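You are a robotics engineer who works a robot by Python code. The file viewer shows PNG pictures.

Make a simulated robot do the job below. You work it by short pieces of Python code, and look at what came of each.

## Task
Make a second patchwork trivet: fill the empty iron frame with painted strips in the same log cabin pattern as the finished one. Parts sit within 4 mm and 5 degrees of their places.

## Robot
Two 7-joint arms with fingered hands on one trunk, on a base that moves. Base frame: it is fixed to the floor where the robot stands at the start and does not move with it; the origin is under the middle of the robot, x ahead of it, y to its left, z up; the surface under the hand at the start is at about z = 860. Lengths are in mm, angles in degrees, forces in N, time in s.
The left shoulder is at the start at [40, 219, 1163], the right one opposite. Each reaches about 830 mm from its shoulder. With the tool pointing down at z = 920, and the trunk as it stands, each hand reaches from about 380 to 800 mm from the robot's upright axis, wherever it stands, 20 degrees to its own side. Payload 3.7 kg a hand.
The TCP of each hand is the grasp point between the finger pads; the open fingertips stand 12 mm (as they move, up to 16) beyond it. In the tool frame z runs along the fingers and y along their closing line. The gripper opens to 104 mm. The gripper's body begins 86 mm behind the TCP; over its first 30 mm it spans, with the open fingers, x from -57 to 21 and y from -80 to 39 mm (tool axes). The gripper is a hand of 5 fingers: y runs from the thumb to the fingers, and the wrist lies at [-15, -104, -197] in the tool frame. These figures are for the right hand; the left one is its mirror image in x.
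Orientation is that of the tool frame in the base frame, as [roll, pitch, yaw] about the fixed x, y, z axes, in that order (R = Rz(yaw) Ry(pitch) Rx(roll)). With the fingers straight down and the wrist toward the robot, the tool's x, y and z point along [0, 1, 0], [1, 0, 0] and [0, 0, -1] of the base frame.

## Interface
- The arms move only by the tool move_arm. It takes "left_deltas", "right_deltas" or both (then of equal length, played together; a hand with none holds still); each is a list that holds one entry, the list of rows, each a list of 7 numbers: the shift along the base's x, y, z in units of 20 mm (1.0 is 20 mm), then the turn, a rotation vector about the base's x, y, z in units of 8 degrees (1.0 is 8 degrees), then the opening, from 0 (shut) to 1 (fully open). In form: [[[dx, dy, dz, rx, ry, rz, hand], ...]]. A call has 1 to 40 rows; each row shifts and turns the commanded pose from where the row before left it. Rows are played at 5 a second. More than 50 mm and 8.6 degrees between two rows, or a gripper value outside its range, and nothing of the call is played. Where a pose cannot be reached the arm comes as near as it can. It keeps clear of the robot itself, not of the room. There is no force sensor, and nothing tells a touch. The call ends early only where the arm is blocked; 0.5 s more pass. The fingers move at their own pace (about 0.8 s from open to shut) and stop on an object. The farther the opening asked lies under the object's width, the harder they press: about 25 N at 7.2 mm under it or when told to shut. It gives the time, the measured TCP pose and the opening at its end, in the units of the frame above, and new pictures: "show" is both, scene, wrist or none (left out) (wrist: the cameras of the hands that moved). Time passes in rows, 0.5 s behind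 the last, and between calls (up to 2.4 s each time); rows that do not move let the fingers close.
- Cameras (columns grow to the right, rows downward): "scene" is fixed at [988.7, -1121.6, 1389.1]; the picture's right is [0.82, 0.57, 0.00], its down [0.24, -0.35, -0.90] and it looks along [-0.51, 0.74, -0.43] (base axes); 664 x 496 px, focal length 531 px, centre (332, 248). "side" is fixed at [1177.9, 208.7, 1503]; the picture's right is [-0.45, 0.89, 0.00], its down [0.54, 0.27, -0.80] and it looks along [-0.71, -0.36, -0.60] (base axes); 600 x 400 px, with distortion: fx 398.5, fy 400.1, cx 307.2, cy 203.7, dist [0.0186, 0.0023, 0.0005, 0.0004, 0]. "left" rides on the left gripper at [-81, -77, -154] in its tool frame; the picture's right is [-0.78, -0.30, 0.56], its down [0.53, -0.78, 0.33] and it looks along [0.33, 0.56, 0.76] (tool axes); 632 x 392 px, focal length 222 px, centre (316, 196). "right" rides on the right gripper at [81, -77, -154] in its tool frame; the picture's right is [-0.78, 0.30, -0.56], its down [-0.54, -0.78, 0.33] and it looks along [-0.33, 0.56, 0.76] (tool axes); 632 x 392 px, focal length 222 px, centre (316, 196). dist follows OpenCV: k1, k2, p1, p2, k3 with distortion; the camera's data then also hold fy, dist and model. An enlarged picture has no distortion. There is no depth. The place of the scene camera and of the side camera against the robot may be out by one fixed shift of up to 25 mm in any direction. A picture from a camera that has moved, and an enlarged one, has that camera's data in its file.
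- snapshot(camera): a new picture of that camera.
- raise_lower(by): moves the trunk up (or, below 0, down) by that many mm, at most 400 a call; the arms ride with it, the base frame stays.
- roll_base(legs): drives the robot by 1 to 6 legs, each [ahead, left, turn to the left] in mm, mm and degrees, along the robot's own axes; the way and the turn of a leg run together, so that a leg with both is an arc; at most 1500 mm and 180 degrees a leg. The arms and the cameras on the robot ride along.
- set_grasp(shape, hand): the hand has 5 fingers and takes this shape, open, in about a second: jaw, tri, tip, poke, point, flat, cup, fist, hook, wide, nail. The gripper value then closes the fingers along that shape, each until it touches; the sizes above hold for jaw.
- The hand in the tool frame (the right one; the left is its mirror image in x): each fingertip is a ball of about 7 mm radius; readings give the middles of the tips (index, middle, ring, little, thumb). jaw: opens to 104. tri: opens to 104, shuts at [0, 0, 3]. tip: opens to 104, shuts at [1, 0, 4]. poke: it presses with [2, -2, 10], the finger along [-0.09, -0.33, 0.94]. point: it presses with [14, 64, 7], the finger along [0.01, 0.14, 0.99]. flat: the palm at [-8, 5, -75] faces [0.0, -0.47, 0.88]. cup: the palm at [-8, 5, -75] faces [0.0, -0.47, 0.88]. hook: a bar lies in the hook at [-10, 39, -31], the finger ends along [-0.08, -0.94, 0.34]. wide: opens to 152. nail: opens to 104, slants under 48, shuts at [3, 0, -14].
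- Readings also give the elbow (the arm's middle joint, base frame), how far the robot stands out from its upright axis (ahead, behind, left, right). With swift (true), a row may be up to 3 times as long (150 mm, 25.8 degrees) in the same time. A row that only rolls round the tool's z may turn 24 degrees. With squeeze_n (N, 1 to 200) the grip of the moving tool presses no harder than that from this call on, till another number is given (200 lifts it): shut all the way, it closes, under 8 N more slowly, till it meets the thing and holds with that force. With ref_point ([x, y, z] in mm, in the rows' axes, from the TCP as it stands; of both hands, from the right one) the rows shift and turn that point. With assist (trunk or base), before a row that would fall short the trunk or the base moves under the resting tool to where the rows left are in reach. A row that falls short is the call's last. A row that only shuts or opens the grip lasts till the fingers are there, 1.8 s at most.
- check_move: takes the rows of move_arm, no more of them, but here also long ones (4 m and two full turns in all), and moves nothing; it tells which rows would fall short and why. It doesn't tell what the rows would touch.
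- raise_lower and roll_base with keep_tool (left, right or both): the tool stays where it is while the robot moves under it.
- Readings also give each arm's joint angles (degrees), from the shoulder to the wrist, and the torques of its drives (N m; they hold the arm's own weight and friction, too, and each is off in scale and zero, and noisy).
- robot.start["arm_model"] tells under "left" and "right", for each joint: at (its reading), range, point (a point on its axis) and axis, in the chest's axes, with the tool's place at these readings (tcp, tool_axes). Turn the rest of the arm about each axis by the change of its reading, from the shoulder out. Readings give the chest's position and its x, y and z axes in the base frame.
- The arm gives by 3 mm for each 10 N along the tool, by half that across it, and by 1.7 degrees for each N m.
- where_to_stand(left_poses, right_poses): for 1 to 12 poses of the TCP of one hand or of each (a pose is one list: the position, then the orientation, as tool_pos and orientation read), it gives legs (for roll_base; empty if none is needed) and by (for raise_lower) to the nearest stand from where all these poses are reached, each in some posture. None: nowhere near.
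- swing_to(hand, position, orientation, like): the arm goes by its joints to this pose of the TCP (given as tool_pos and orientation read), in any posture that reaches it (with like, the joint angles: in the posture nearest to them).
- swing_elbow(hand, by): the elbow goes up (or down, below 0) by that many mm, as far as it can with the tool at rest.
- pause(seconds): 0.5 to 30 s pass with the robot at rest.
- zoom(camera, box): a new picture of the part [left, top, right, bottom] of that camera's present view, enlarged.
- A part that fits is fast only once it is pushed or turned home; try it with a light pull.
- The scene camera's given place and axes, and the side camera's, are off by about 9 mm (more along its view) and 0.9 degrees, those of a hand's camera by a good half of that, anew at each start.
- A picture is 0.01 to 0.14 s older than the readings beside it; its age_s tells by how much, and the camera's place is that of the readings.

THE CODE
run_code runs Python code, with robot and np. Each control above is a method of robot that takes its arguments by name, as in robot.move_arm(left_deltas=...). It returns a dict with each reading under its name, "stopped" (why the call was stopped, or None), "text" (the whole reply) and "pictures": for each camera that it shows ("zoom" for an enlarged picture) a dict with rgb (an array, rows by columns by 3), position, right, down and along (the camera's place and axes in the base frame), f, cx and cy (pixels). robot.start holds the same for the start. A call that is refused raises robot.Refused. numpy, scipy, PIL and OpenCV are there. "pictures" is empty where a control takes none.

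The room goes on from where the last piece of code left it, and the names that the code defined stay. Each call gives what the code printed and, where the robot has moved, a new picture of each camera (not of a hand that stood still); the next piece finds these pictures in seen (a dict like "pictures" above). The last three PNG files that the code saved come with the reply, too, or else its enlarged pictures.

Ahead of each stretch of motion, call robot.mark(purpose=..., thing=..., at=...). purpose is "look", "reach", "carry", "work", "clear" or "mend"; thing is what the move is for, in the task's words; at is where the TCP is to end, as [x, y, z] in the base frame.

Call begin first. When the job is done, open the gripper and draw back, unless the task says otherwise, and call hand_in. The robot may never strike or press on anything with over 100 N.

Request:
begin()

```text
The code runs in /workdir/runs/start0.
clock: 0.0
left_tool_pos: [540.0, 112.2, 1089.0]
left_orientation: [-179.9, -0.1, 89.9]
left_finger_gap: 103.3
left_shape: jaw
left_fingertips: [[-6.5, 57.6, 3.2], [10.7, 59.0, 3.9], [27.1, 60.1, -0.9], [43.4, 55.9, -18.4], [-0.2, -58.9, 2.2]]
left_joint angles: [83.5, 29.1, -57.7, 100.3, 54.1, -102.1, 56.3]
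left_joint torques: [16.99, -0.71, 5.52, 0.5, -0.51, 0.42, -0.17]
left_elbow: [325.8, 359.5, 1140.6]
right_tool_pos: [375.5, -318.2, 1090.6]
right_orientation: [-180.0, 0.0, 90.0]
right_finger_gap: 103.7
right_shape: jaw
right_fingertips: [[6.8, 57.5, 3.0], [-11.5, 59.0, 4.3], [-28.0, 59.1, 0.3], [-43.2, 57.7, -18.9], [0.5, -58.2, 1.5]]
right_joint angles: [1.1, 101.4, 22.2, 132.3, -92.8, 73.3, -131.7]
right_joint torques: [6.28, 9.84, 6.99, -1.74, -0.56, -0.67, -0.16]
right_elbow: [58.4, -528.5, 1235.3]
trunk travel left (down, up): [-400.0, 71.0]
robot x, y, heading: [-0.6, -0.8, 0.2]
stands out: [615.0, 344.0, 433.0, 603.0]
chest position: [1.0, -0.4, 1163.6]
chest axes: [[1.0, 0.0, -0.0008], [0.0, 1.0, 0.0005], [0.0008, -0.0005, 1.0]]
at 0 s; pictures: scene, right, left, side
```

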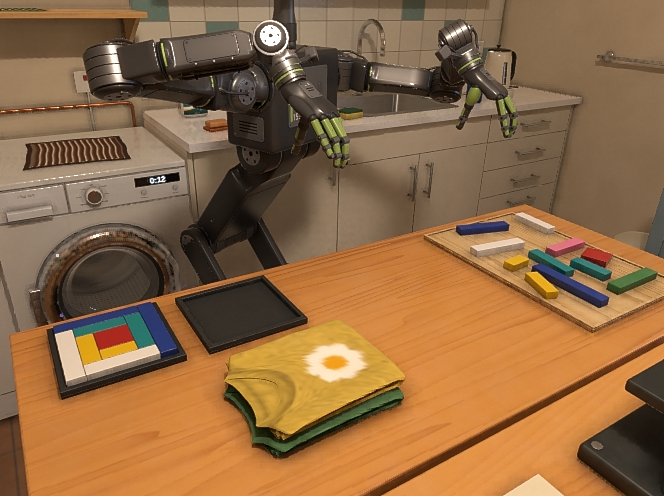

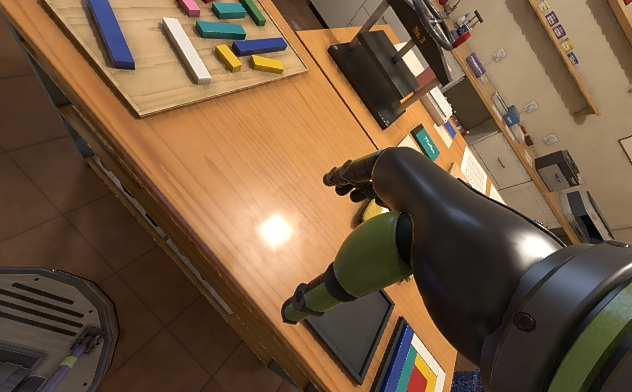

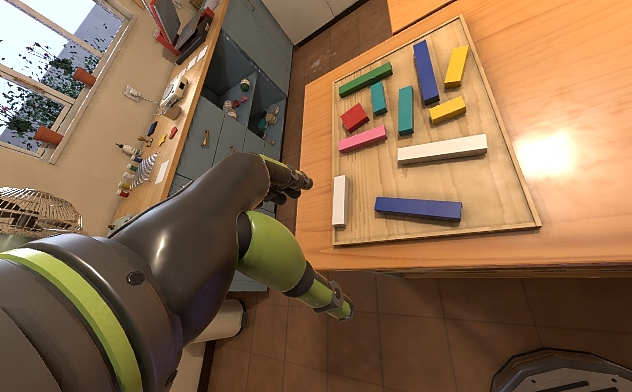

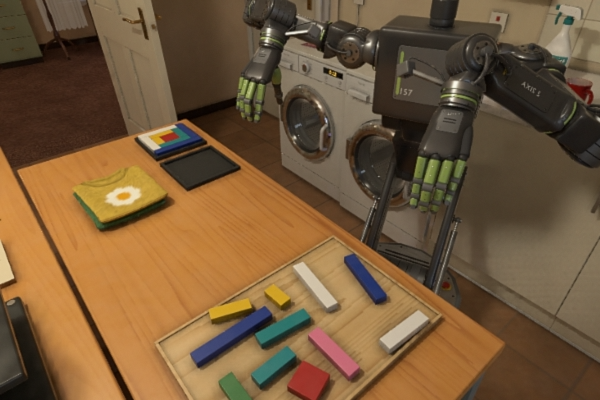

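```python
import numpy as np, cv2
from PIL import Image
print(robot.start.keys())
print(robot.start['arm_model'])
for k,v in robot.start['pictures'].items():
    print(k,{a:(b if a!='rgb' else b.shape) for a,b in v.items()})
Z={}
def zm(cam,box,name):
    r=robot.zoom(camera=cam,box=box)
    p=r['pictures']['zoom']
    Z[name]=p
    Image.fromarray(p['rgb']).save(name+'.png')
    print(name,p['rgb'].shape,{a:b for a,b in p.items() if a!='rgb'})
    return p
zm('scene',[35,285,200,410],'s_tri')
zm('scene',[160,255,325,380],'s_frame')
zm('scene',[410,185,664,345],'s_tray')
```

```text
dict_keys(['stopped', 'text', 'clock', 'left_tool_pos', 'left_orientation', 'left_finger_gap', 'left_shape', 'left_fingertips', 'left_joint angles', 'left_joint torques', 'left_elbow', 'right_tool_pos', 'right_orientation', 'right_finger_gap', 'right_shape', 'right_fingertips', 'right_joint angles', 'right_joint torques', 'right_elbow', 'trunk travel left (down, up)', 'robot x, y, heading', 'stands out', 'chest position', 'chest axes', 'pictures', 'arm_model'])
{'left': {'at': [83.5, 29.13, -57.71, 100.26, 54.12, -102.11, 56.31], 'range': [[-66.0, 170.0], [-23.0, 147.0], [-147.0, 147.0], [2.0, 144.0], [-164.0, 164.0], [-115.0, 115.0], [-172.0, 172.0]], 'point': [[39.1, 151.2, -0.9], [39.1, 219.8, -0.9], [121.7, 266.1, -10.3], [323.8, 359.4, -22.5], [371.3, 290.2, 23.7], [432.4, 128.3, 122.2], [465.5, 128.3, 78.3]], 'axis': [[0.0, -1.0, 0.0005], [0.1125, 0.0005, 0.9936], [-0.8679, -0.4868, 0.0985], [0.1633, -0.4671, -0.869], [-0.3069, 0.813, -0.4948], [-0.6639, -0.5553, -0.5008], [-0.6024, 0.0004, 0.7982]], 'slides': [False, False, False, False, False, False, False], 'tcp': [537.0, 113.2, -75.0], 'tool_axes': [[-0.0003, 1.0, -0.0007], [1.0, 0.0003, 0.0007], [0.0007, -0.0007, -1.0]]}, 'right':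 {'at': [1.1, 101.35, 22.17, 132.27, -92.78, 73.3, -131.66], 'range': [[-66.0, 170.0], [-23.0, 147.0], [-147.0, 147.0], [2.0, 144.0], [-164.0, 164.0], [-115.0, 115.0], [-172.0, 172.0]], 'point': [[39.1, -150.0, -0.7], [39.1, -218.5, -0.7], [38.7, -311.8, 18.1], [56.2, -528.0, 69.7], [132.5, -474.5, 92.3], [268.3, -332.3, 123.1], [301.5, -332.3, 79.3]], 'axis': [[0.0, -1.0, 0.0005], [-0.9998, 0.0, -0.02], [-0.0039, -0.9803, 0.1974], [-0.3954, 0.1828, 0.9001], [0.6823, 0.7145, 0.1546], [-0.5949, 0.6657, -0.4505], [0.6029, -0.001, -0.7978]], 'slides': [False, False, False, False, False, False, False], 'tcp': [373.1, -317.5, -74.0], 'tool_axes': [[0.0016, 1.0, 0.0], [1.0, -0.0016, 0.0014], [0.0014, 0.0, -1.0]]}}
scene {'position': array([  988.7, -1121.6,  1389.1]), 'right': array([0.8229, 0.5682, 0.    ]), 'down': array([ 0.2419, -0.3504, -0.9048]), 'along': array([-0.5141,  0.7446, -0.4258]), 'f': 530.9, 'cx': 332.0, 'cy': 248.0, 'age_s': 0.021, 'rgb': (496, 664, 3)}
right {'position': array([ 297.1, -237.5, 1243.1]), 'right': array([ 0.2941, -0.7788,  0.5542]), 'down': array([-0.7781, -0.5317, -0.3343]), 'along': array([ 0.5549, -0.333 , -0.7624]), 'f': 222.4, 'cx': 316.0, 'cy': 196.0, 'age_s': 0.05, 'rgb': (392, 632, 3)}
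left {'position': array([ 461.8,   30.9, 1243.8]), 'right': array([-0.2964, -0.7771, -0.5552]), 'down': array([-0.7779,  0.5337, -0.3318]), 'along': array([ 0.5541,  0.3337, -0.7627]), 'f': 222.4, 'cx': 316.0, 'cy': 196.0, 'age_s': 0.05, 'rgb': (392, 632, 3)}
side {'position': array([1177.9,  208.7, 1503. ]), 'right': array([-0.4514,  0.8923,  0.    ]), 'down': array([ 0.537 ,  0.2717, -0.7986]), 'along': array([-0.7126, -0.3605, -0.6019]), 'f': 398.5, 'cx': 307.2, 'cy': 203.7, 'fy': 400.1, 'dist': array([0.0186, 0.0023, 0.0005, 0.0004, 0.    ]), 'model': 'radial', 'age_s': 0.028, 'rgb': (400, 600, 3)}
s_tri (496, 664, 3) {'position': array([  988.7, -1121.6,  1389.1]), 'right': array([0.8229, 0.5682, 0.    ]), 'down': array([ 0.2419, -0.3504, -0.9048]), 'along': array([-0.5141,  0.7446, -0.4258]), 'f': 2106.8, 'cx': 1183.1, 'cy': -146.8, 'age_s': 0.021}
s_frame (496, 664, 3) {'position': array([  988.7, -1121.6,  1389.1]), 'right': array([0.8229, 0.5682, 0.    ]), 'down': array([ 0.2419, -0.3504, -0.9048]), 'along': array([-0.5141,  0.7446, -0.4258]), 'f': 2106.8, 'cx': 687.1, 'cy': -27.8, 'age_s': 0.021}
s_tray (496, 664, 3) {'position': array([  988.7, -1121.6,  1389.1]), 'right': array([0.8229, 0.5682, 0.    ]), 'down': array([ 0.2419, -0.3504, -0.9048]), 'along': array([-0.5141,  0.7446, -0.4258]), 'f': 1388.0, 'cx': -203.9, 'cy': 203.6, 'age_s': 0.021}
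at 0 s; pictures: s_tri.png, s_frame.png, s_tray.png
```

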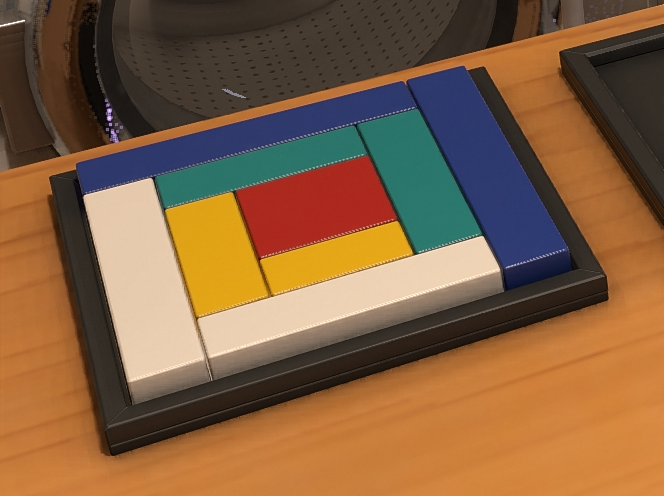

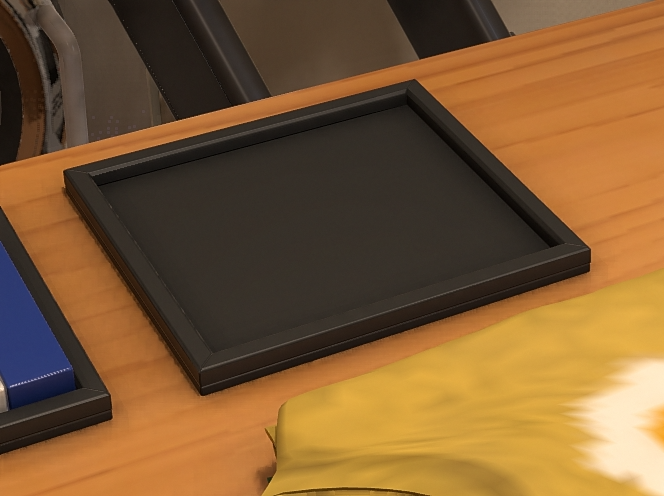

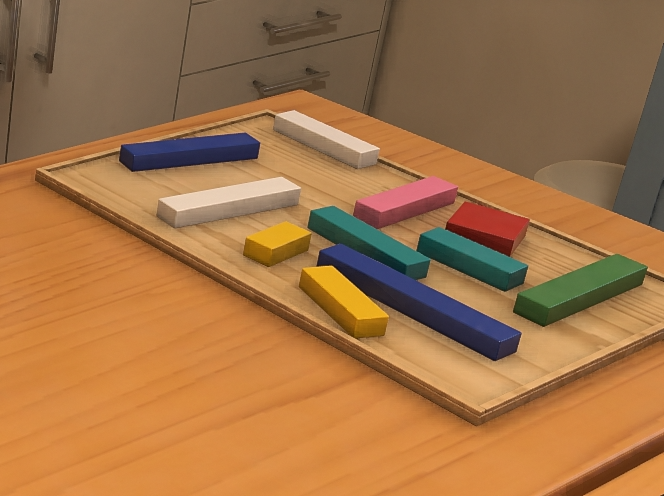

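```python
zm('side',[125,105,250,200],'d_tri')
zm('side',[150,225,450,400],'d_tray')
zm('left',[320,5,560,255],'l_tray')
```

```text
d_tri (396, 600, 3) {'position': array([1177.9,  208.7, 1503. ]), 'right': array([-0.4514,  0.8923,  0.    ]), 'down': array([ 0.537 ,  0.2717, -0.7986]), 'along': array([-0.7126, -0.3605, -0.6019]), 'f': 1667.6, 'cx': 799.4, 'cy': 411.0, 'age_s': 0.028}
d_tray (396, 600, 3) {'position': array([1177.9,  208.7, 1503. ]), 'right': array([-0.4514,  0.8923,  0.    ]), 'down': array([ 0.537 ,  0.2717, -0.7986]), 'along': array([-0.7126, -0.3605, -0.6019]), 'f': 799.3, 'cx': 314.3, 'cy': -9.9, 'age_s': 0.028}
l_tray (392, 632, 3) {'position': array([ 461.8,   30.9, 1243.8]), 'right': array([-0.2964, -0.7771, -0.5552]), 'down': array([-0.7779,  0.5337, -0.3318]), 'along': array([ 0.5541,  0.3337, -0.7627]), 'f': 348.7, 'cx': 136.5, 'cy': 299.5, 'age_s': 0.05}
at 0 s; pictures: d_tri.png, d_tray.png, l_tray.png
```

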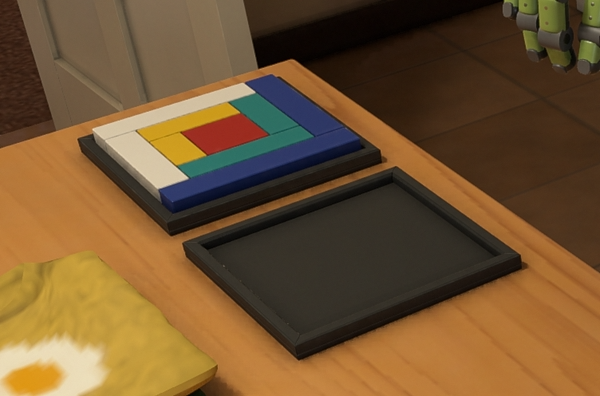

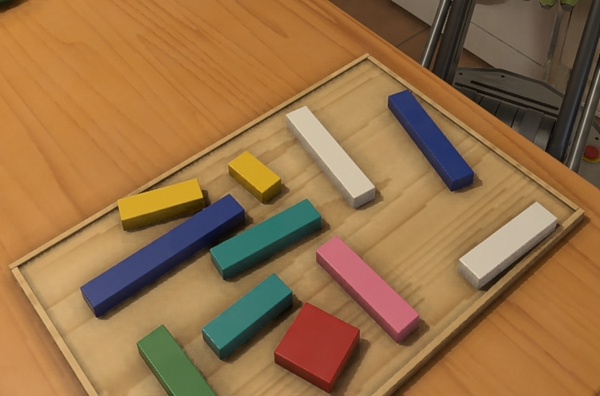

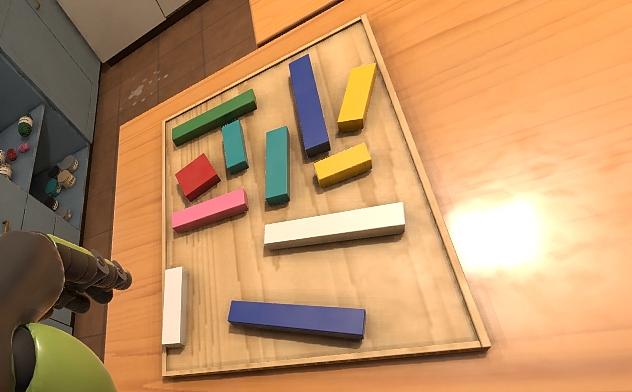

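```python
def proj(p,X):
    X=np.atleast_2d(np.array(X,float))-p['position']
    z=X@p['along']
    x=X@p['right']/z; y=X@p['down']/z
    if 'dist' in p:
        k1,k2,p1,p2,k3=p['dist']; r2=x*x+y*y
        c=1+k1*r2+k2*r2**2+k3*r2**3
        x,y=x*c+2*p1*x*y+p2*(r2+2*x*x), y*c+p1*(r2+2*y*y)+2*p2*x*y
    return np.stack([p['cx']+p['f']*x,p['cy']+p.get('fy',p['f'])*y],-1)
def ray(p,uv):
    uv=np.atleast_2d(np.array(uv,float))
    x=(uv[:,0]-p['cx'])/p['f']; y=(uv[:,1]-p['cy'])/p.get('fy',p['f'])
    return x[:,None]*p['right']+y[:,None]*p['down']+p['along']
def bp(p,uv,z):
    d=ray(p,uv)
    t=(z-p['position'][2])/d[:,2]
    return p['position']+t[:,None]*d
def top(p,xr,yr,z,s=3,grid=20):
    # top view: image up=+x, left=+y
    xs=np.arange(xr[1],xr[0],-1/s); ys=np.arange(yr[1],yr[0],-1/s)
    X,Y=np.meshgrid(xs,ys,indexing='ij')
    uv=proj(p,np.stack([X.ravel(),Y.ravel(),np.full(X.size,z)],-1)).astype(np.float32)-0.5
    im=cv2.remap(p['rgb'],uv[:,0].reshape(X.shape),uv[:,1].reshape(X.shape),cv2.INTER_CUBIC)
    im=np.ascontiguousarray(im)
    if grid:
        for x in range(int(np.ceil(xr[0]/grid))*grid,int(xr[1]),grid):
            r=int(round((xr[1]-x)*s)); cv2.line(im,(0,r),(8,r),(255,255,255),1); cv2.putText(im,str(x),(10,r+4),0,0.4,(255,255,255),1)
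        for y in range(int(np.ceil(yr[0]/grid))*grid,int(yr[1]),grid):
            c=int(round((yr[1]-y)*s)); cv2.line(im,(c,0),(c,8),(255,255,255),1); cv2.putText(im,str(y),(c-16,20),0,0.35,(255,255,255),1)
    return im
def save(im,n): Image.fromarray(im).save(n+'.png')
print(bp(Z['s_tri'],[[50,176],[484,68],[607,275],[106,431]],872))
print(bp(Z['s_frame'],[[64,171],[416,79],[591,250],[201,372]],872))
print(bp(Z['d_tri'],[[183,243],[395,166],[521,255],[297,344]],872))
print(bp(Z['s_tray'],[[36,171],[272,110],[478,413]],872))
print(bp(Z['d_tray'],[[367,54],[584,210],[10,266]],872))
print(bp(Z['l_tray'],[[490,347],[162,377],[364,14],[163,120]],872))
zm('right',[290,265,470,392],'r_tri')
zm('right',[40,0,320,125],'r_tray')
```

```text
[[ 146.19992952 -768.59429791  872.        ]
 [ 227.59732264 -602.22476782  872.        ]
 [ 400.25568851 -679.36672747  872.        ]
 [ 322.35087823 -846.9093452   872.        ]]
[[ 245.53681055 -571.81666786  872.        ]
 [ 322.43419237 -404.9086933   872.        ]
 [ 495.66324493 -483.67109648  872.        ]
 [ 419.18755147 -648.20042017  872.        ]]
[[ 452.02750515 -659.78062635  872.        ]
 [ 289.77527108 -594.49075133  872.        ]
 [ 355.05696504 -431.50465901  872.        ]
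 [ 515.48676349 -500.28861915  872.        ]]
[[ 506.10706479  -33.79313451  872.        ]
 [ 636.76952658  243.56530735  872.        ]
 [ 921.26524247 -228.76348771  872.        ]]
[[ 514.97055574  -56.63725166  872.        ]
 [ 627.1052944   220.47279416  872.        ]
 [ 922.36143191 -227.34143386  872.        ]]
[[ 501.84976479  -72.55004944  872.        ]
 [ 614.21457066  198.55693709  872.        ]
 [ 896.5073301  -235.01773506  872.        ]
 [1008.28560063   30.84768761  872.        ]]
r_tri (392, 632, 3) {'position': array([ 297.1, -237.5, 1243.1]), 'right': array([ 0.2941, -0.7788,  0.5542]), 'down': array([-0.7781, -0.5317, -0.3343]), 'along': array([ 0.5549, -0.333 , -0.7624]), 'f': 686.4, 'cx': 118.5, 'cy': -213.0, 'age_s': 0.05}
r_tray (392, 632, 3) {'position': array([ 297.1, -237.5, 1243.1]), 'right': array([ 0.2941, -0.7788,  0.5542]), 'down': array([-0.7781, -0.5317, -0.3343]), 'along': array([ 0.5549, -0.333 , -0.7624]), 'f': 501.9, 'cx': 623.0, 'cy': 442.4, 'age_s': 0.05}
at 0 s; pictures: r_tri.png, r_tray.png
```

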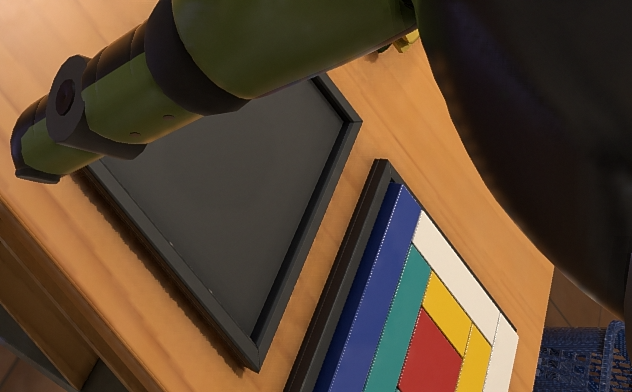

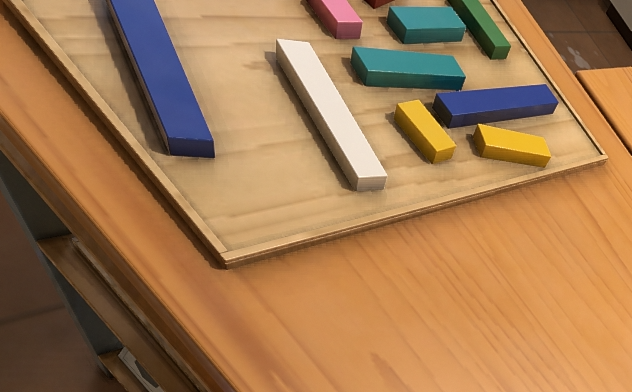

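```python
import time
def mosaic(cam,box,S=4,base=None):
    # returns a pinhole picture dict of box at S times, built from zoom tiles
    W,H={'scene':(664,496),'side':(600,400),'left':(632,392),'right':(632,392)}[cam]
    tw,th=W/S,H/S
    l,t,r,b=box
    nx=max(1,int(np.ceil((r-l)/(tw*0.92)))); ny=max(1,int(np.ceil((b-t)/(th*0.92))))
    xs=np.linspace(l,max(l,r-tw),nx) if nx>1 else [(l+r-tw)/2]
    ys=np.linspace(t,max(t,b-th),ny) if ny>1 else [(t+b-th)/2]
    tiles=[]
    for y in ys:
        for x in xs:
            x=min(max(x,0),W-tw); y=min(max(y,0),H-th)
            tiles.append(robot.zoom(camera=cam,box=[float(x),float(y),float(x+tw),float(y+th)])['pictures']['zoom'])
    f=tiles[0]['f']
    x0=min(-p['cx']/p['f'] for p in tiles); x1=max((p['rgb'].shape[1]-p['cx'])/p['f'] for p in tiles)
    y0=min(-p['cy']/p['f'] for p in tiles); y1=max((p['rgb'].shape[0]-p['cy'])/p['f'] for p in tiles)
    w=int((x1-x0)*f); h=int((y1-y0)*f); cx=-x0*f; cy=-y0*f
    out=np.zeros((h,w,3),np.float32); wt=np.zeros((h,w),np.float32)
    for p in tiles:
        s=f/p['f']
        M=np.array([[s,0,(0.5-p['cx'])*s+cx-0.5],[0,s,(0.5-p['cy'])*s+cy-0.5]])
        hh,ww=p['rgb'].shape[:2]
        m=np.minimum(np.minimum(np.arange(hh)+1,hh-np.arange(hh))[:,None],np.minimum(np.arange(ww)+1,ww-np.arange(ww))[None,:]).astype(np.float32)
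        a=cv2.warpAffine(p['rgb'].astype(np.float32),M,(w,h),flags=cv2.INTER_CUBIC,borderMode=cv2.BORDER_REPLICATE)
        m=cv2.warpAffine(m,M,(w,h))
        out+=a*m[...,None]; wt+=m
    out=np.clip(out/np.maximum(wt,1e-6)[...,None],0,255).astype(np.uint8)
    q={k:tiles[0][k] for k in ('position','right','down','along')}
    q.update(rgb=out,f=f,cx=cx,cy=cy,cam=cam)
    return q
t0=time.time()
M0={}
M0['sA']=mosaic('scene',[35,262,325,408],5)
M0['sB']=mosaic('scene',[415,195,664,340],5)
M0['dA']=mosaic('side',[128,112,248,196],5)
M0['dB']=mosaic('side',[150,228,448,400],4)
M0['lB']=mosaic('left',[322,8,550,252],4)
M0['rB']=mosaic('right',[25,0,320,122],4)
M0['rA']=mosaic('right',[295,280,460,392],4)
print(time.time()-t0,{k:v['rgb'].shape for k,v in M0.items()})
save(M0['sA']['rgb'],'a'); save(M0['dB']['rgb'],'b'); save(M0['lB']['rgb'],'c')
```

```text
35.18701171875 {'sA': (730, 1450, 3), 'sB': (725, 1245, 3), 'dA': (415, 600, 3), 'dB': (678, 1187, 3), 'lB': (976, 912, 3), 'rB': (487, 1179, 3), 'rA': (448, 660, 3)}
at 0 s; pictures: a.png, b.png, c.png
```

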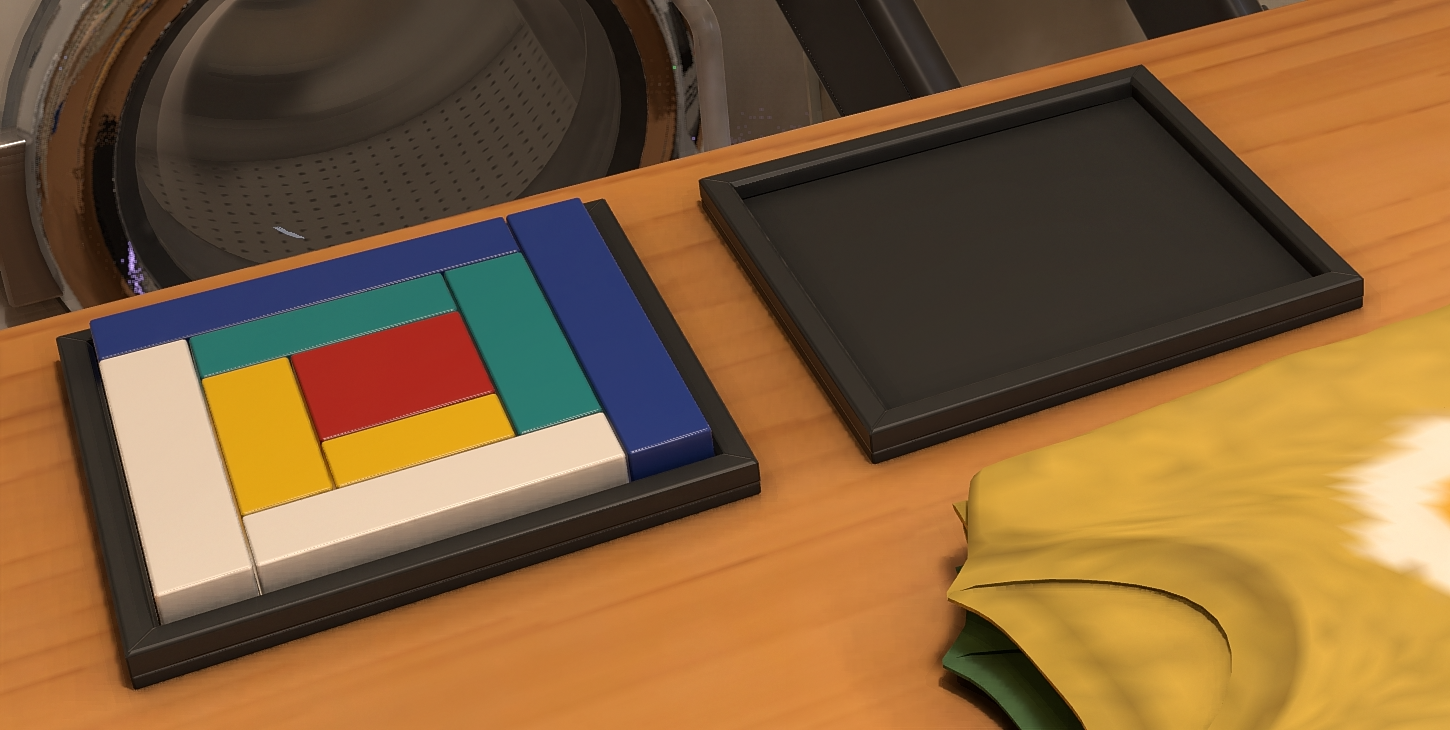

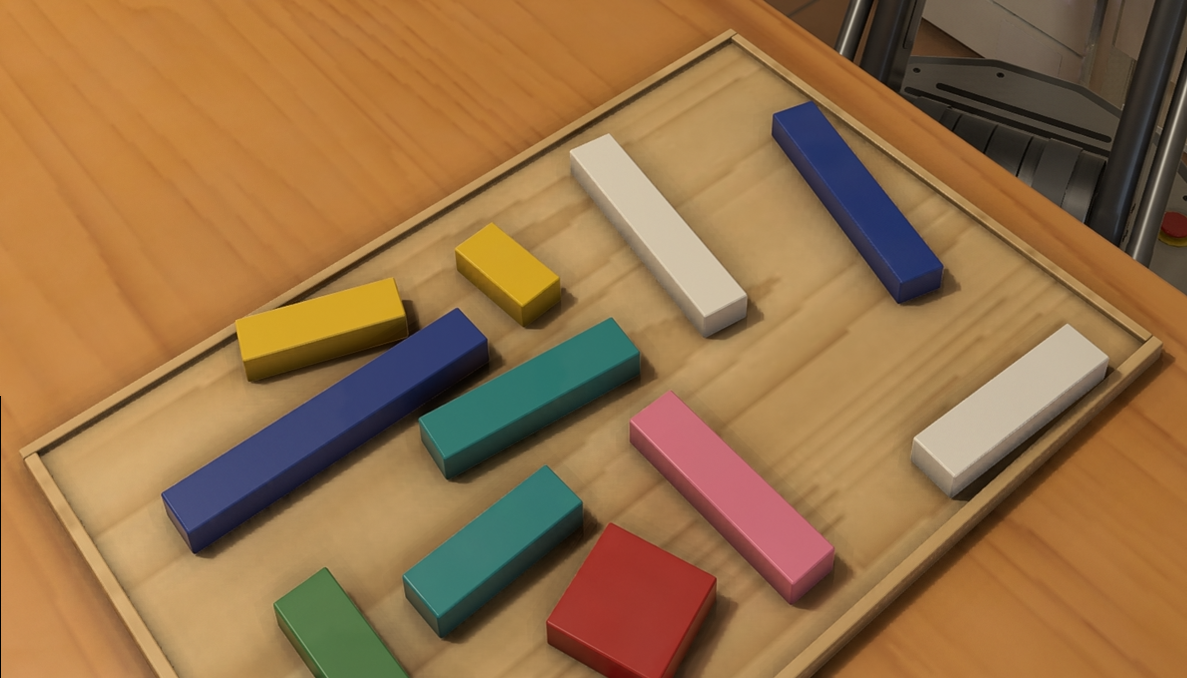

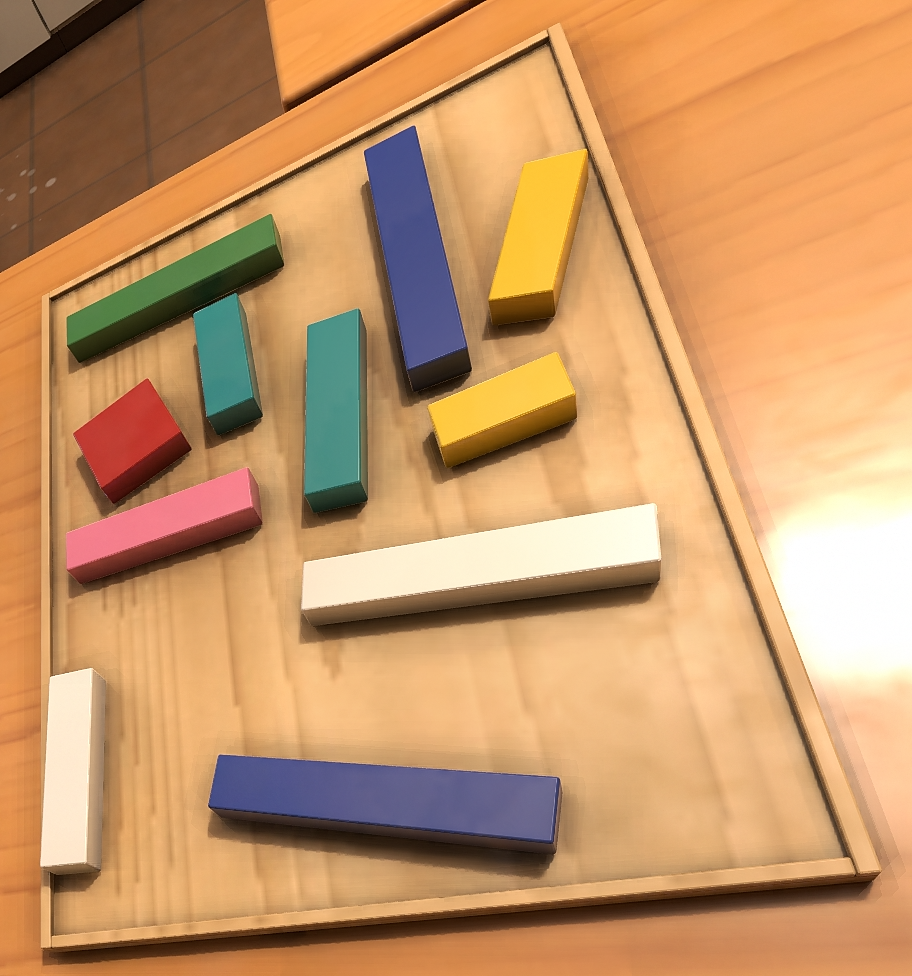

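```python
save(M0['sB']['rgb'],'a'); save(M0['rB']['rgb'],'b'); 
save(cv2.resize(M0['dA']['rgb'],None,fx=2,fy=2,interpolation=cv2.INTER_CUBIC),'c')
```

```text
at 0 s; pictures: a.png, b.png, c.png
```

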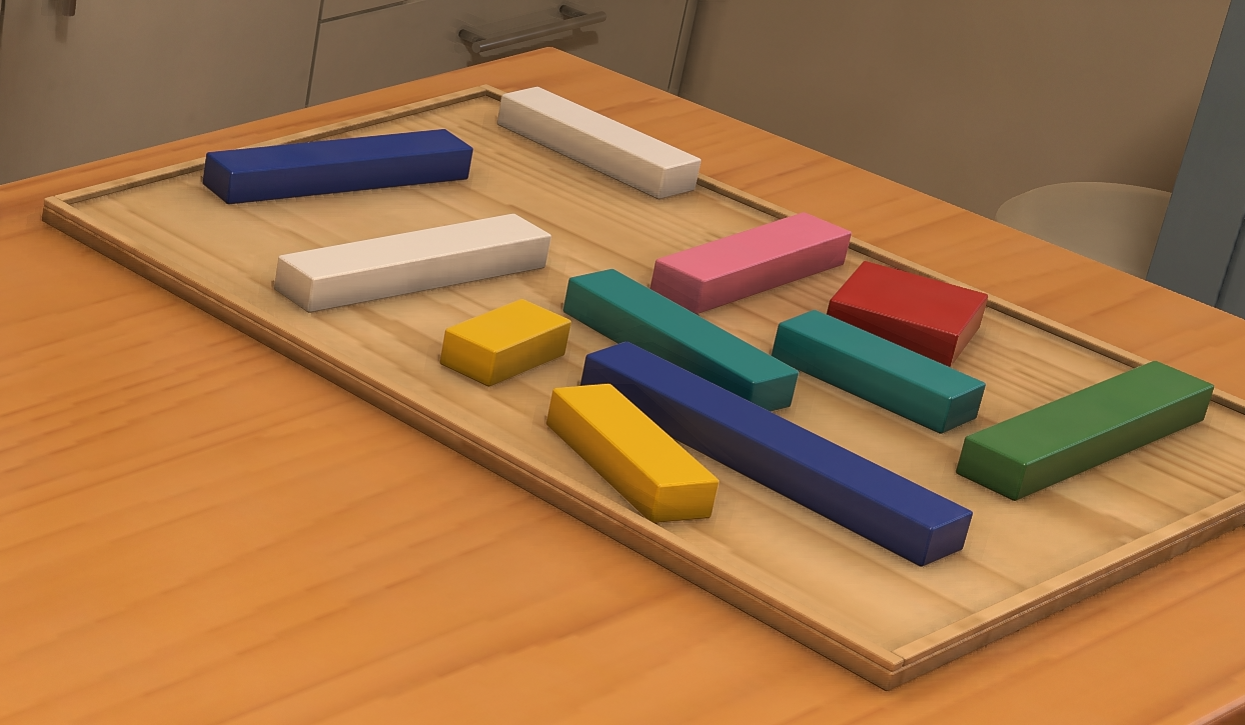

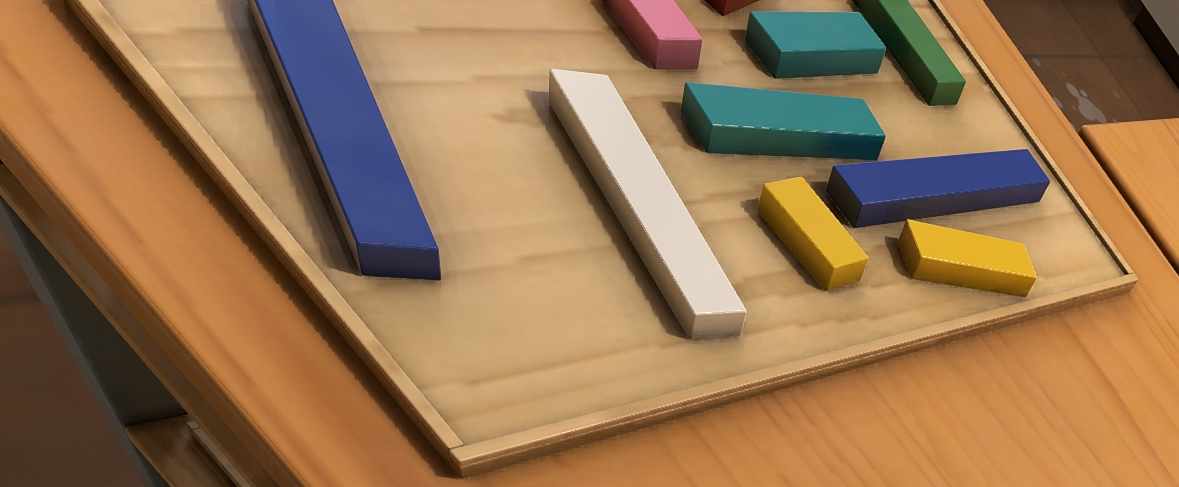

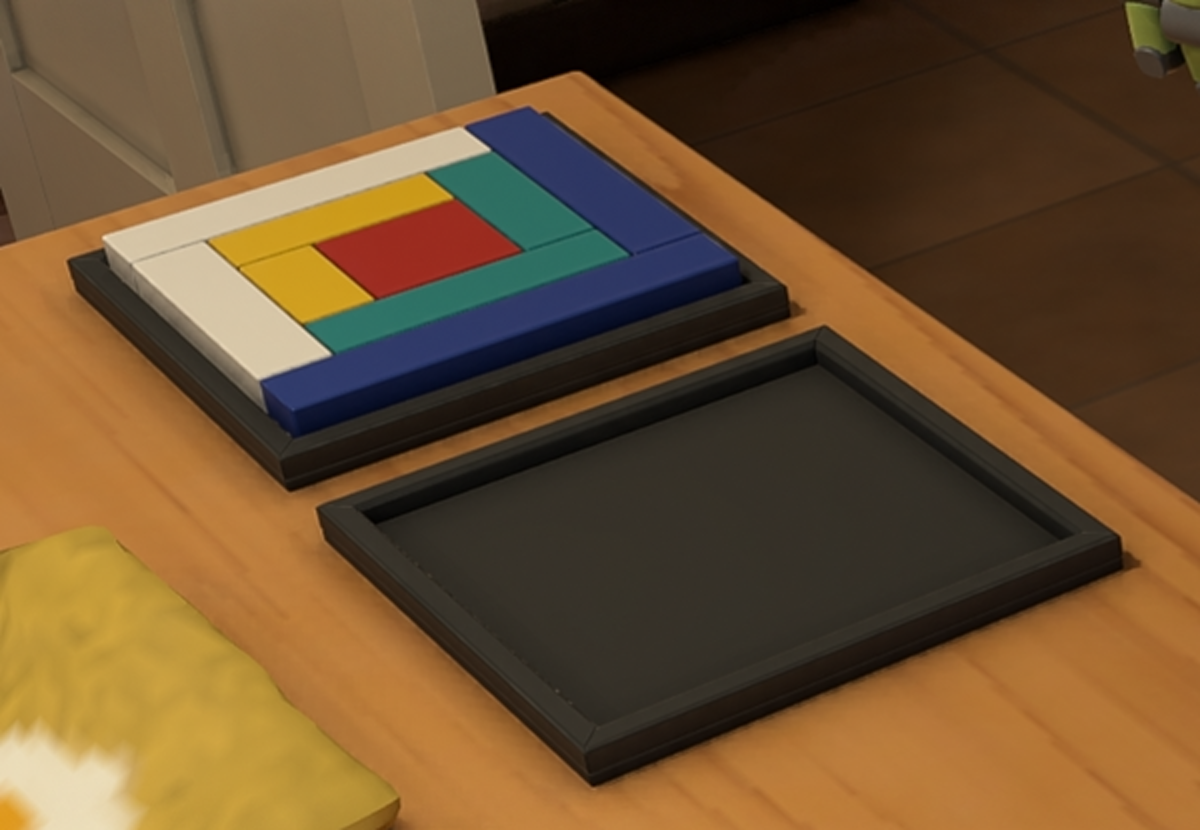

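```python
from scipy.spatial.transform import Rotation as Rot
from scipy.optimize import least_squares
clicks={ # image: {obj:{'t':[...],'b':[...]}}
'lB':{'B2':([(364,151),(415,126),(467,346),(408,368)],[(470,372),(413,391)]),
'Y2':([(524,164),(587,149),(554,289),(489,300)],[(554,317),(493,325)]),
'Y1':([(428,405),(558,352),(575,393),(441,444)],[(577,417),(447,467)]),
'T2':([(307,325),(359,309),(361,478),(305,493)],[(367,501),(314,513)]),
'T1':([(193,311),(236,293),(252,397),(207,415)],[(262,417),(218,434)]),
'R':([(74,433),(150,378),(180,431),(101,483)],[(190,450),(114,502)]),
'W2':([(304,562),(655,504),(659,559),(302,610)],[(659,582),(313,626)]),
'W1':([(50,676),(93,668),(86,863),(41,866)],[(100,871)]),
'B1':([(218,755),(559,777),(555,843),(209,805)],[]),
'G':([(67,317),(272,213),(279,244),(68,345)],[(284,265),(79,362)]),
'P':([(67,532),(247,467),(252,502),(67,569)],[(262,523),(80,585)]),
'tray':([(558,24),(879,873),(41,947),(42,296)],[])},
'dB':{'B2':([(162,494),(458,308),(487,340),(192,529)],[(195,552)]),
'Y2':([(236,320),(395,278),(406,314),(245,359)],[(249,381)]),
'Y1':([(456,250),(491,223),(560,279),(523,305)],[(524,326)]),
'T2':([(419,419),(612,317),(641,350),(447,456)],[(448,479)]),
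'T1':([(403,575),(548,465),(582,501),(438,615)],[(440,637)]),
'R':([(547,622),(612,523),(717,578)],[]),
'W2':([(570,152),(609,134),(747,297),(705,318)],[(705,337)]),
'W1':([(912,442),(1068,324),(1109,358),(953,479)],[(950,497)]),
'B1':([(772,115),(812,101),(943,265),(901,283)],[(900,303)]),
'tray':([(732,30),(1162,342),(20,455)],[])},
'sB':{'B1':([(206,153),(445,129),(473,147),(230,173)],[(228,204),(469,179)]),
'W1':([(502,94),(537,87),(701,159),(665,168)],[(661,198)]),
'W2':([(280,256),(514,213),(551,235),(313,279)],[(310,312),(547,266)]),
'Y1':([(445,331),(523,299),(571,320),(494,352)],[(490,386)]),
'Y2':([(552,388),(610,383),(719,482),(657,487)],[(653,521),(712,517)]),
'B2':([(586,354),(626,341),(973,512),(932,530)],[(923,566)]),
'T2':([(569,279),(612,268),(798,372),(754,384)],[]),
'T1':([(778,323),(816,309),(986,384),(949,399)],[(942,433)]),
'R':([(864,261),(988,293),(958,335),(831,300)],[]),
'G':([(965,436),(1154,360),(1214,384),(1025,465)],[(1016,500)]),
'P':([(655,262),(803,212),(852,232),(704,283)],[]),
'tray':([(43,199),(488,85),(889,669)],[])},
'rB':{'B1':([(358,243),(437,248)],[(362,275),(441,280)]),
'W2':([(551,69),(608,75),(746,311),(695,314)],[(692,338),(741,335)]),
'Y1':([(764,183),(803,177),(868,258),(833,268)],[(827,291)]),
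'Y2':([(908,219),(1025,244),(1036,276),(919,253)],[(913,278),(1026,296)]),
'B2':([(833,166),(1028,149),(1050,182),(861,203)],[(854,227)]),
'T2':([(686,82),(864,99),(885,136),(711,124)],[(706,152)]),
'T1':([(750,12),(857,12),(886,49),(781,50)],[(775,78)]),
'tray':([(459,462),(1138,279)],[])},
'sA':{'F':([(699,180),(1143,65),(1363,278),(871,432)],[(873,463),(1362,307)]),
 'F0':([(56,337),(605,199),(759,463),(128,655)],[(134,689),(760,493)]),
 'Q':([(90,320),(581,198),(711,429),(155,596)],[])},
'dA':{'F':([(317/2,508/2),(825/2,325/2),(1121/2,536/2),(588/2,755/2)],[(591/2,786/2),(1122/2,568/2)]),
 'F0':([(68/2,260/2),(788/2,286/2),(284/2,460/2)],[(288/2,491/2),(790/2,316/2)]),
 'Q':([(103/2,237/2),(529/2,106/2),(738/2,259/2),(295/2,408/2)],[])},
}
def corners(o):
    x,y,a,L,W,zt,zb=o
    c,s=np.cos(np.radians(a)),np.sin(np.radians(a))
    P=np.array([[1,1],[-1,1],[-1,-1],[1,-1]])*[L/2,W/2]
    P=P@np.array([[c,s],[-s,c]])+[x,y]
    return np.c_[P,np.full(4,zt)],np.c_[P,np.full(4,zb)]
def rectfit(P):
    (cx,cy),(w,h),a=cv2.minAreaRect(P[:,:2].astype(np.float32))
    if w<h: w,h,a=h,w,a+90
    return [cx,cy,(a+90)%180-90,w,h]
O={}
for n,(t,b) in clicks['lB'].items():
    zt=872 if n=='tray' else 882
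    O[n]=rectfit(bp(M0['lB'],t,zt))+[zt,860 if n=='tray' else 865]
for n,(t,b) in clicks['sA'].items():
    zt=882 if n=='Q' else 872
    O[n]=rectfit(bp(M0['sA'],t,zt)+[20,-20,0])+[zt,860]
    O[n][2]=-24.
for n in O: print(n,np.round(O[n],1))
# association
obs=[]
for im,d in clicks.items():
    for n,(t,b) in d.items():
        T,B=corners(O[n])
        Pt=bp(M0[im],t,O[n][5])
        best=None
        import itertools
        for perm in itertools.permutations(range(4),len(t)):
            e=Pt-T[list(perm)]
            sc=((e-e.mean(0))**2).sum()+0.05*(e.mean(0)**2).sum()
            if best is None or sc<best[0]: best=(sc,perm,e.mean(0))
        for uv,i in zip(t,best[1]): obs.append((im,n,0,i,uv))
        for uv in b:
            i=np.argmin(np.linalg.norm(bp(M0[im],uv,O[n][6])-best[2]-B,axis=1)); obs.append((im,n,1,i,uv))
cams=['scene','side','left','right']
def corr(p,c):
    # c: 6-vector in camera axes: shift (mm), rot (deg)
    A=np.stack([p['right'],p['down'],p['along']],1)
    U,_,Vt=np.linalg.svd(A); A=U@Vt
    q=dict(p); q['position']=p['position']+A@c[:3]
    A2=A@Rot.from_rotvec(np.radians(c[3:])).as_matrix()
    q['right'],q['down'],q['along']=A2.T
    return q
names=list(O); pcs=[n for n in names if n not in('tray','F','F0','Q')]
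def unpack(x):
    C={c:x[6*i:6*i+6] for i,c in enumerate(cams)}
    k=24; g=x[k:k+7]; k+=7 # ztable, ztrayfloor, H, ztrayrim, zrim, zQ, W
    OO={}
    for n in names:
        v=list(x[k:k+5]); k+=5
        if n in pcs: v+=[g[1]+g[2],g[1]]
        elif n=='tray': v+=[g[3],g[0]]
        elif n=='Q': v+=[g[5],g[0]]
        else: v+=[g[4],g[0]]
        OO[n]=v
    return C,g,OO
def res(x):
    C,g,OO=unpack(x); r=[]
    PP={im:corr(M0[im],C[M0[im]['cam']]) for im in clicks}
    CC={n:corners(OO[n]) for n in names}
    for im,n,tb,i,uv in obs:
        r.extend((proj(PP[im],CC[n][tb][i])[0]-np.array(uv)-0.5)/1.0)
    for c in cams:
        s=(15,0.6) if c in('scene','side') else (3,0.35)
        r.extend(C[c][:3]/s[0]); r.extend(C[c][3:]/s[1])
    r.append((g[0]-860)/5); r.append(g[6])
    return np.array(r)
x0=np.r_[np.zeros(24),860,865,17,872,872,882,0,np.concatenate([O[n][:5] for n in names])]
sol=least_squares(res,x0,loss='soft_l1',f_scale=1.5)
C,g,OO=unpack(sol.x)
print('rms',np.sqrt(np.mean(sol.fun**2)));print({c:np.round(v,2) for c,v in C.items()});print(np.round(g,1))
for n in OO: print(n,np.round(OO[n],1))
r=sol.fun[:2*len(obs)].reshape(-1,2)
for o,e in zip(obs,r):
    if np.abs(e).max()>2.5: print(o,e.round(1))
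```

```text
B2 [ 829.  -120.7  -23.1  148.9   24.3  882.   865. ]
Y2 [ 788.6 -156.   -43.    74.2   24.5  882.   865. ]
Y1 [722.1 -95.4  70.8  50.   23.  882.  865. ]
T2 [777.5 -49.7 -29.7  99.5  24.5 882.  865. ]
T1 [849.8 -26.  -21.3  75.9  24.1 882.  865. ]
R [847.4  36.7  85.5  50.4  46.9 882.  865. ]
W2 [665.2 -44.1  58.9 126.8  24.4 882.  865. ]
W1 [687.  145.7 -26.3 101.4  24.9 882.  865. ]
B1 [598.9  37.1  51.9 128.1  24.4 882.  865. ]
G [923.6 -26.9  67.4 127.5  24.8 882.  865. ]
P [783.9  49.   68.6 101.1  24.  882.  865. ]
tray [755.  -19.8 -22.8 426.  293.8 872.  860. ]
F [ 389.8 -547.3  -24.   191.   183.6  872.   860. ]
F0 [ 293.4 -744.4  -24.   195.5  186.1  872.   860. ]
Q [ 293.8 -744.2  -24.   171.2  164.1  882.   860. ]
rms 0.9842803178453828
{'scene': array([-9.93, 15.89,  3.56, -0.4 , -0.46, -1.56]), 'side': array([-9.61, -3.61, 17.08,  0.27, -0.25,  0.18]), 'left': array([-3.72,  0.68, -3.91,  0.57,  0.17, -0.27]), 'right': array([-0.03, -0.33,  3.81, -0.57, -0.05, -0.07])}
[857.8 865.7  15.6 867.5 869.3 878.6   0. ]
B2 [ 839.  -126.7  -23.3  155.4   24.3  881.3  865.7]
Y2 [ 797.5 -162.8  -43.4   77.3   24.6  881.3  865.7]
Y1 [ 728.6 -100.1   71.4   51.    24.1  881.3  865.7]
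T2 [785.2 -53.4 -29.9 103.2  24.4 881.3 865.7]
T1 [859.  -29.7 -21.3  76.9  24.3 881.3 865.7]
R [857.3  34.8  86.9  50.2  50.5 881.3 865.7]
W2 [670.1 -47.2  58.6 129.3  24.5 881.3 865.7]
W1 [692.4 146.  -25.9 103.8  24.5 881.3 865.7]
B1 [602.6  35.7  51.6 129.4  24.5 881.3 865.7]
G [937.4 -30.6  67.5 129.3  24.8 881.3 865.7]
P [790.5  47.5  67.7 103.   24.9 881.3 865.7]
tray [766.4 -23.9 -22.7 443.2 301.1 867.5 857.8]
F [ 391.5 -569.4  -22.5  176.2  176.2  869.3  857.8]
F0 [ 307.  -761.8  -23.   176.7  176.3  869.3  857.8]
Q [ 307.1 -761.8  -23.1  155.2  155.9  878.6  857.8]
('lB', 'T2', 0, 2, (361, 478)) [-0.9  3.6]
('lB', 'R', 0, 2, (150, 378)) [-3.2 -0.1]
('lB', 'R', 0, 0, (101, 483)) [0.4 4.1]
('lB', 'G', 0, 1, (279, 244)) [-2.6 -0.5]
('lB', 'P', 0, 1, (252, 502)) [0.7 3.8]
('dB', 'B2', 0, 0, (192, 529)) [-2.6  3.3]
('dB', 'W1', 0, 3, (912, 442)) [ 1.2 -3.6]
('dB', 'tray', 0, 1, (1162, 342)) [0.3 2.5]
('dB', 'tray', 0, 3, (20, 455)) [ 0.2 -2.8]
('sB', 'tray', 0, 3, (889, 669)) [ 6.4 -1.5]
('rB', 'Y2', 0, 2, (919, 253)) [2.1 3.3]
('rB', 'T1', 0, 0, (857, 12)) [2.6 1. ]
at 0 s; pictures: none, as the robot has not moved
```

```python
S0=robot.start['pictures']
def pc(p,cam): return corr(p,C[cam])
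ims=[top(pc(S0[c],c),(-700,900),(-1100,900),60,s=0.4,grid=200) for c in ('right','left')]
save(np.vstack(ims),'a')
ims=[top(pc(S0[c],c),(-900,1300),(-1200,900),858,s=0.33,grid=200) for c in ('scene','side')]
save(np.hstack(ims),'b')
def topuv(p,ctr,ang,hu,hv,z,s=5,grid=10):
    us=np.arange(hu,-hu,-1/s)-0.5/s; vs=np.arange(hv,-hv,-1/s)-0.5/s
    U,V=np.meshgrid(us,vs,indexing='ij'); c,sn=np.cos(np.radians(ang)),np.sin(np.radians(ang))
    X=ctr[0]+c*U-sn*V; Y=ctr[1]+sn*U+c*V
    uv=proj(p,np.stack([X.ravel(),Y.ravel(),np.full(X.size,z)],-1)).astype(np.float32)-0.5
    im=np.ascontiguousarray(cv2.remap(p['rgb'],uv[:,0].reshape(X.shape),uv[:,1].reshape(X.shape),cv2.INTER_CUBIC))
    if grid:
        for x in range(-int(hu//grid)*grid,int(hu),grid):
            r=int(round((hu-x)*s)); cv2.line(im,(0,r),(8,r),(255,255,255),1); cv2.putText(im,str(x),(10,r+4),0,0.4,(255,255,255),1)
        for y in range(-int(hv//grid)*grid,int(hv),grid):
            cc=int(round((hv-y)*s)); cv2.line(im,(cc,0),(cc,8),(255,255,255),1); cv2.putText(im,str(y),(cc-12,20),0,0.35,(255,255,255),1)
    return im
a=topuv(pc(M0['sA'],'scene'),OO['Q'][:2],-23.05,100,100,878.6,s=4)
b=topuv(pc(M0['sA'],'scene'),OO['F'][:2],-22.6,100,100,869.3,s=4)
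b=(255*(b/255.)**0.6).astype(np.uint8)
save(np.hstack([b,a]),'c')
```

```text
at 0 s; pictures: a.png, b.png, c.png
```

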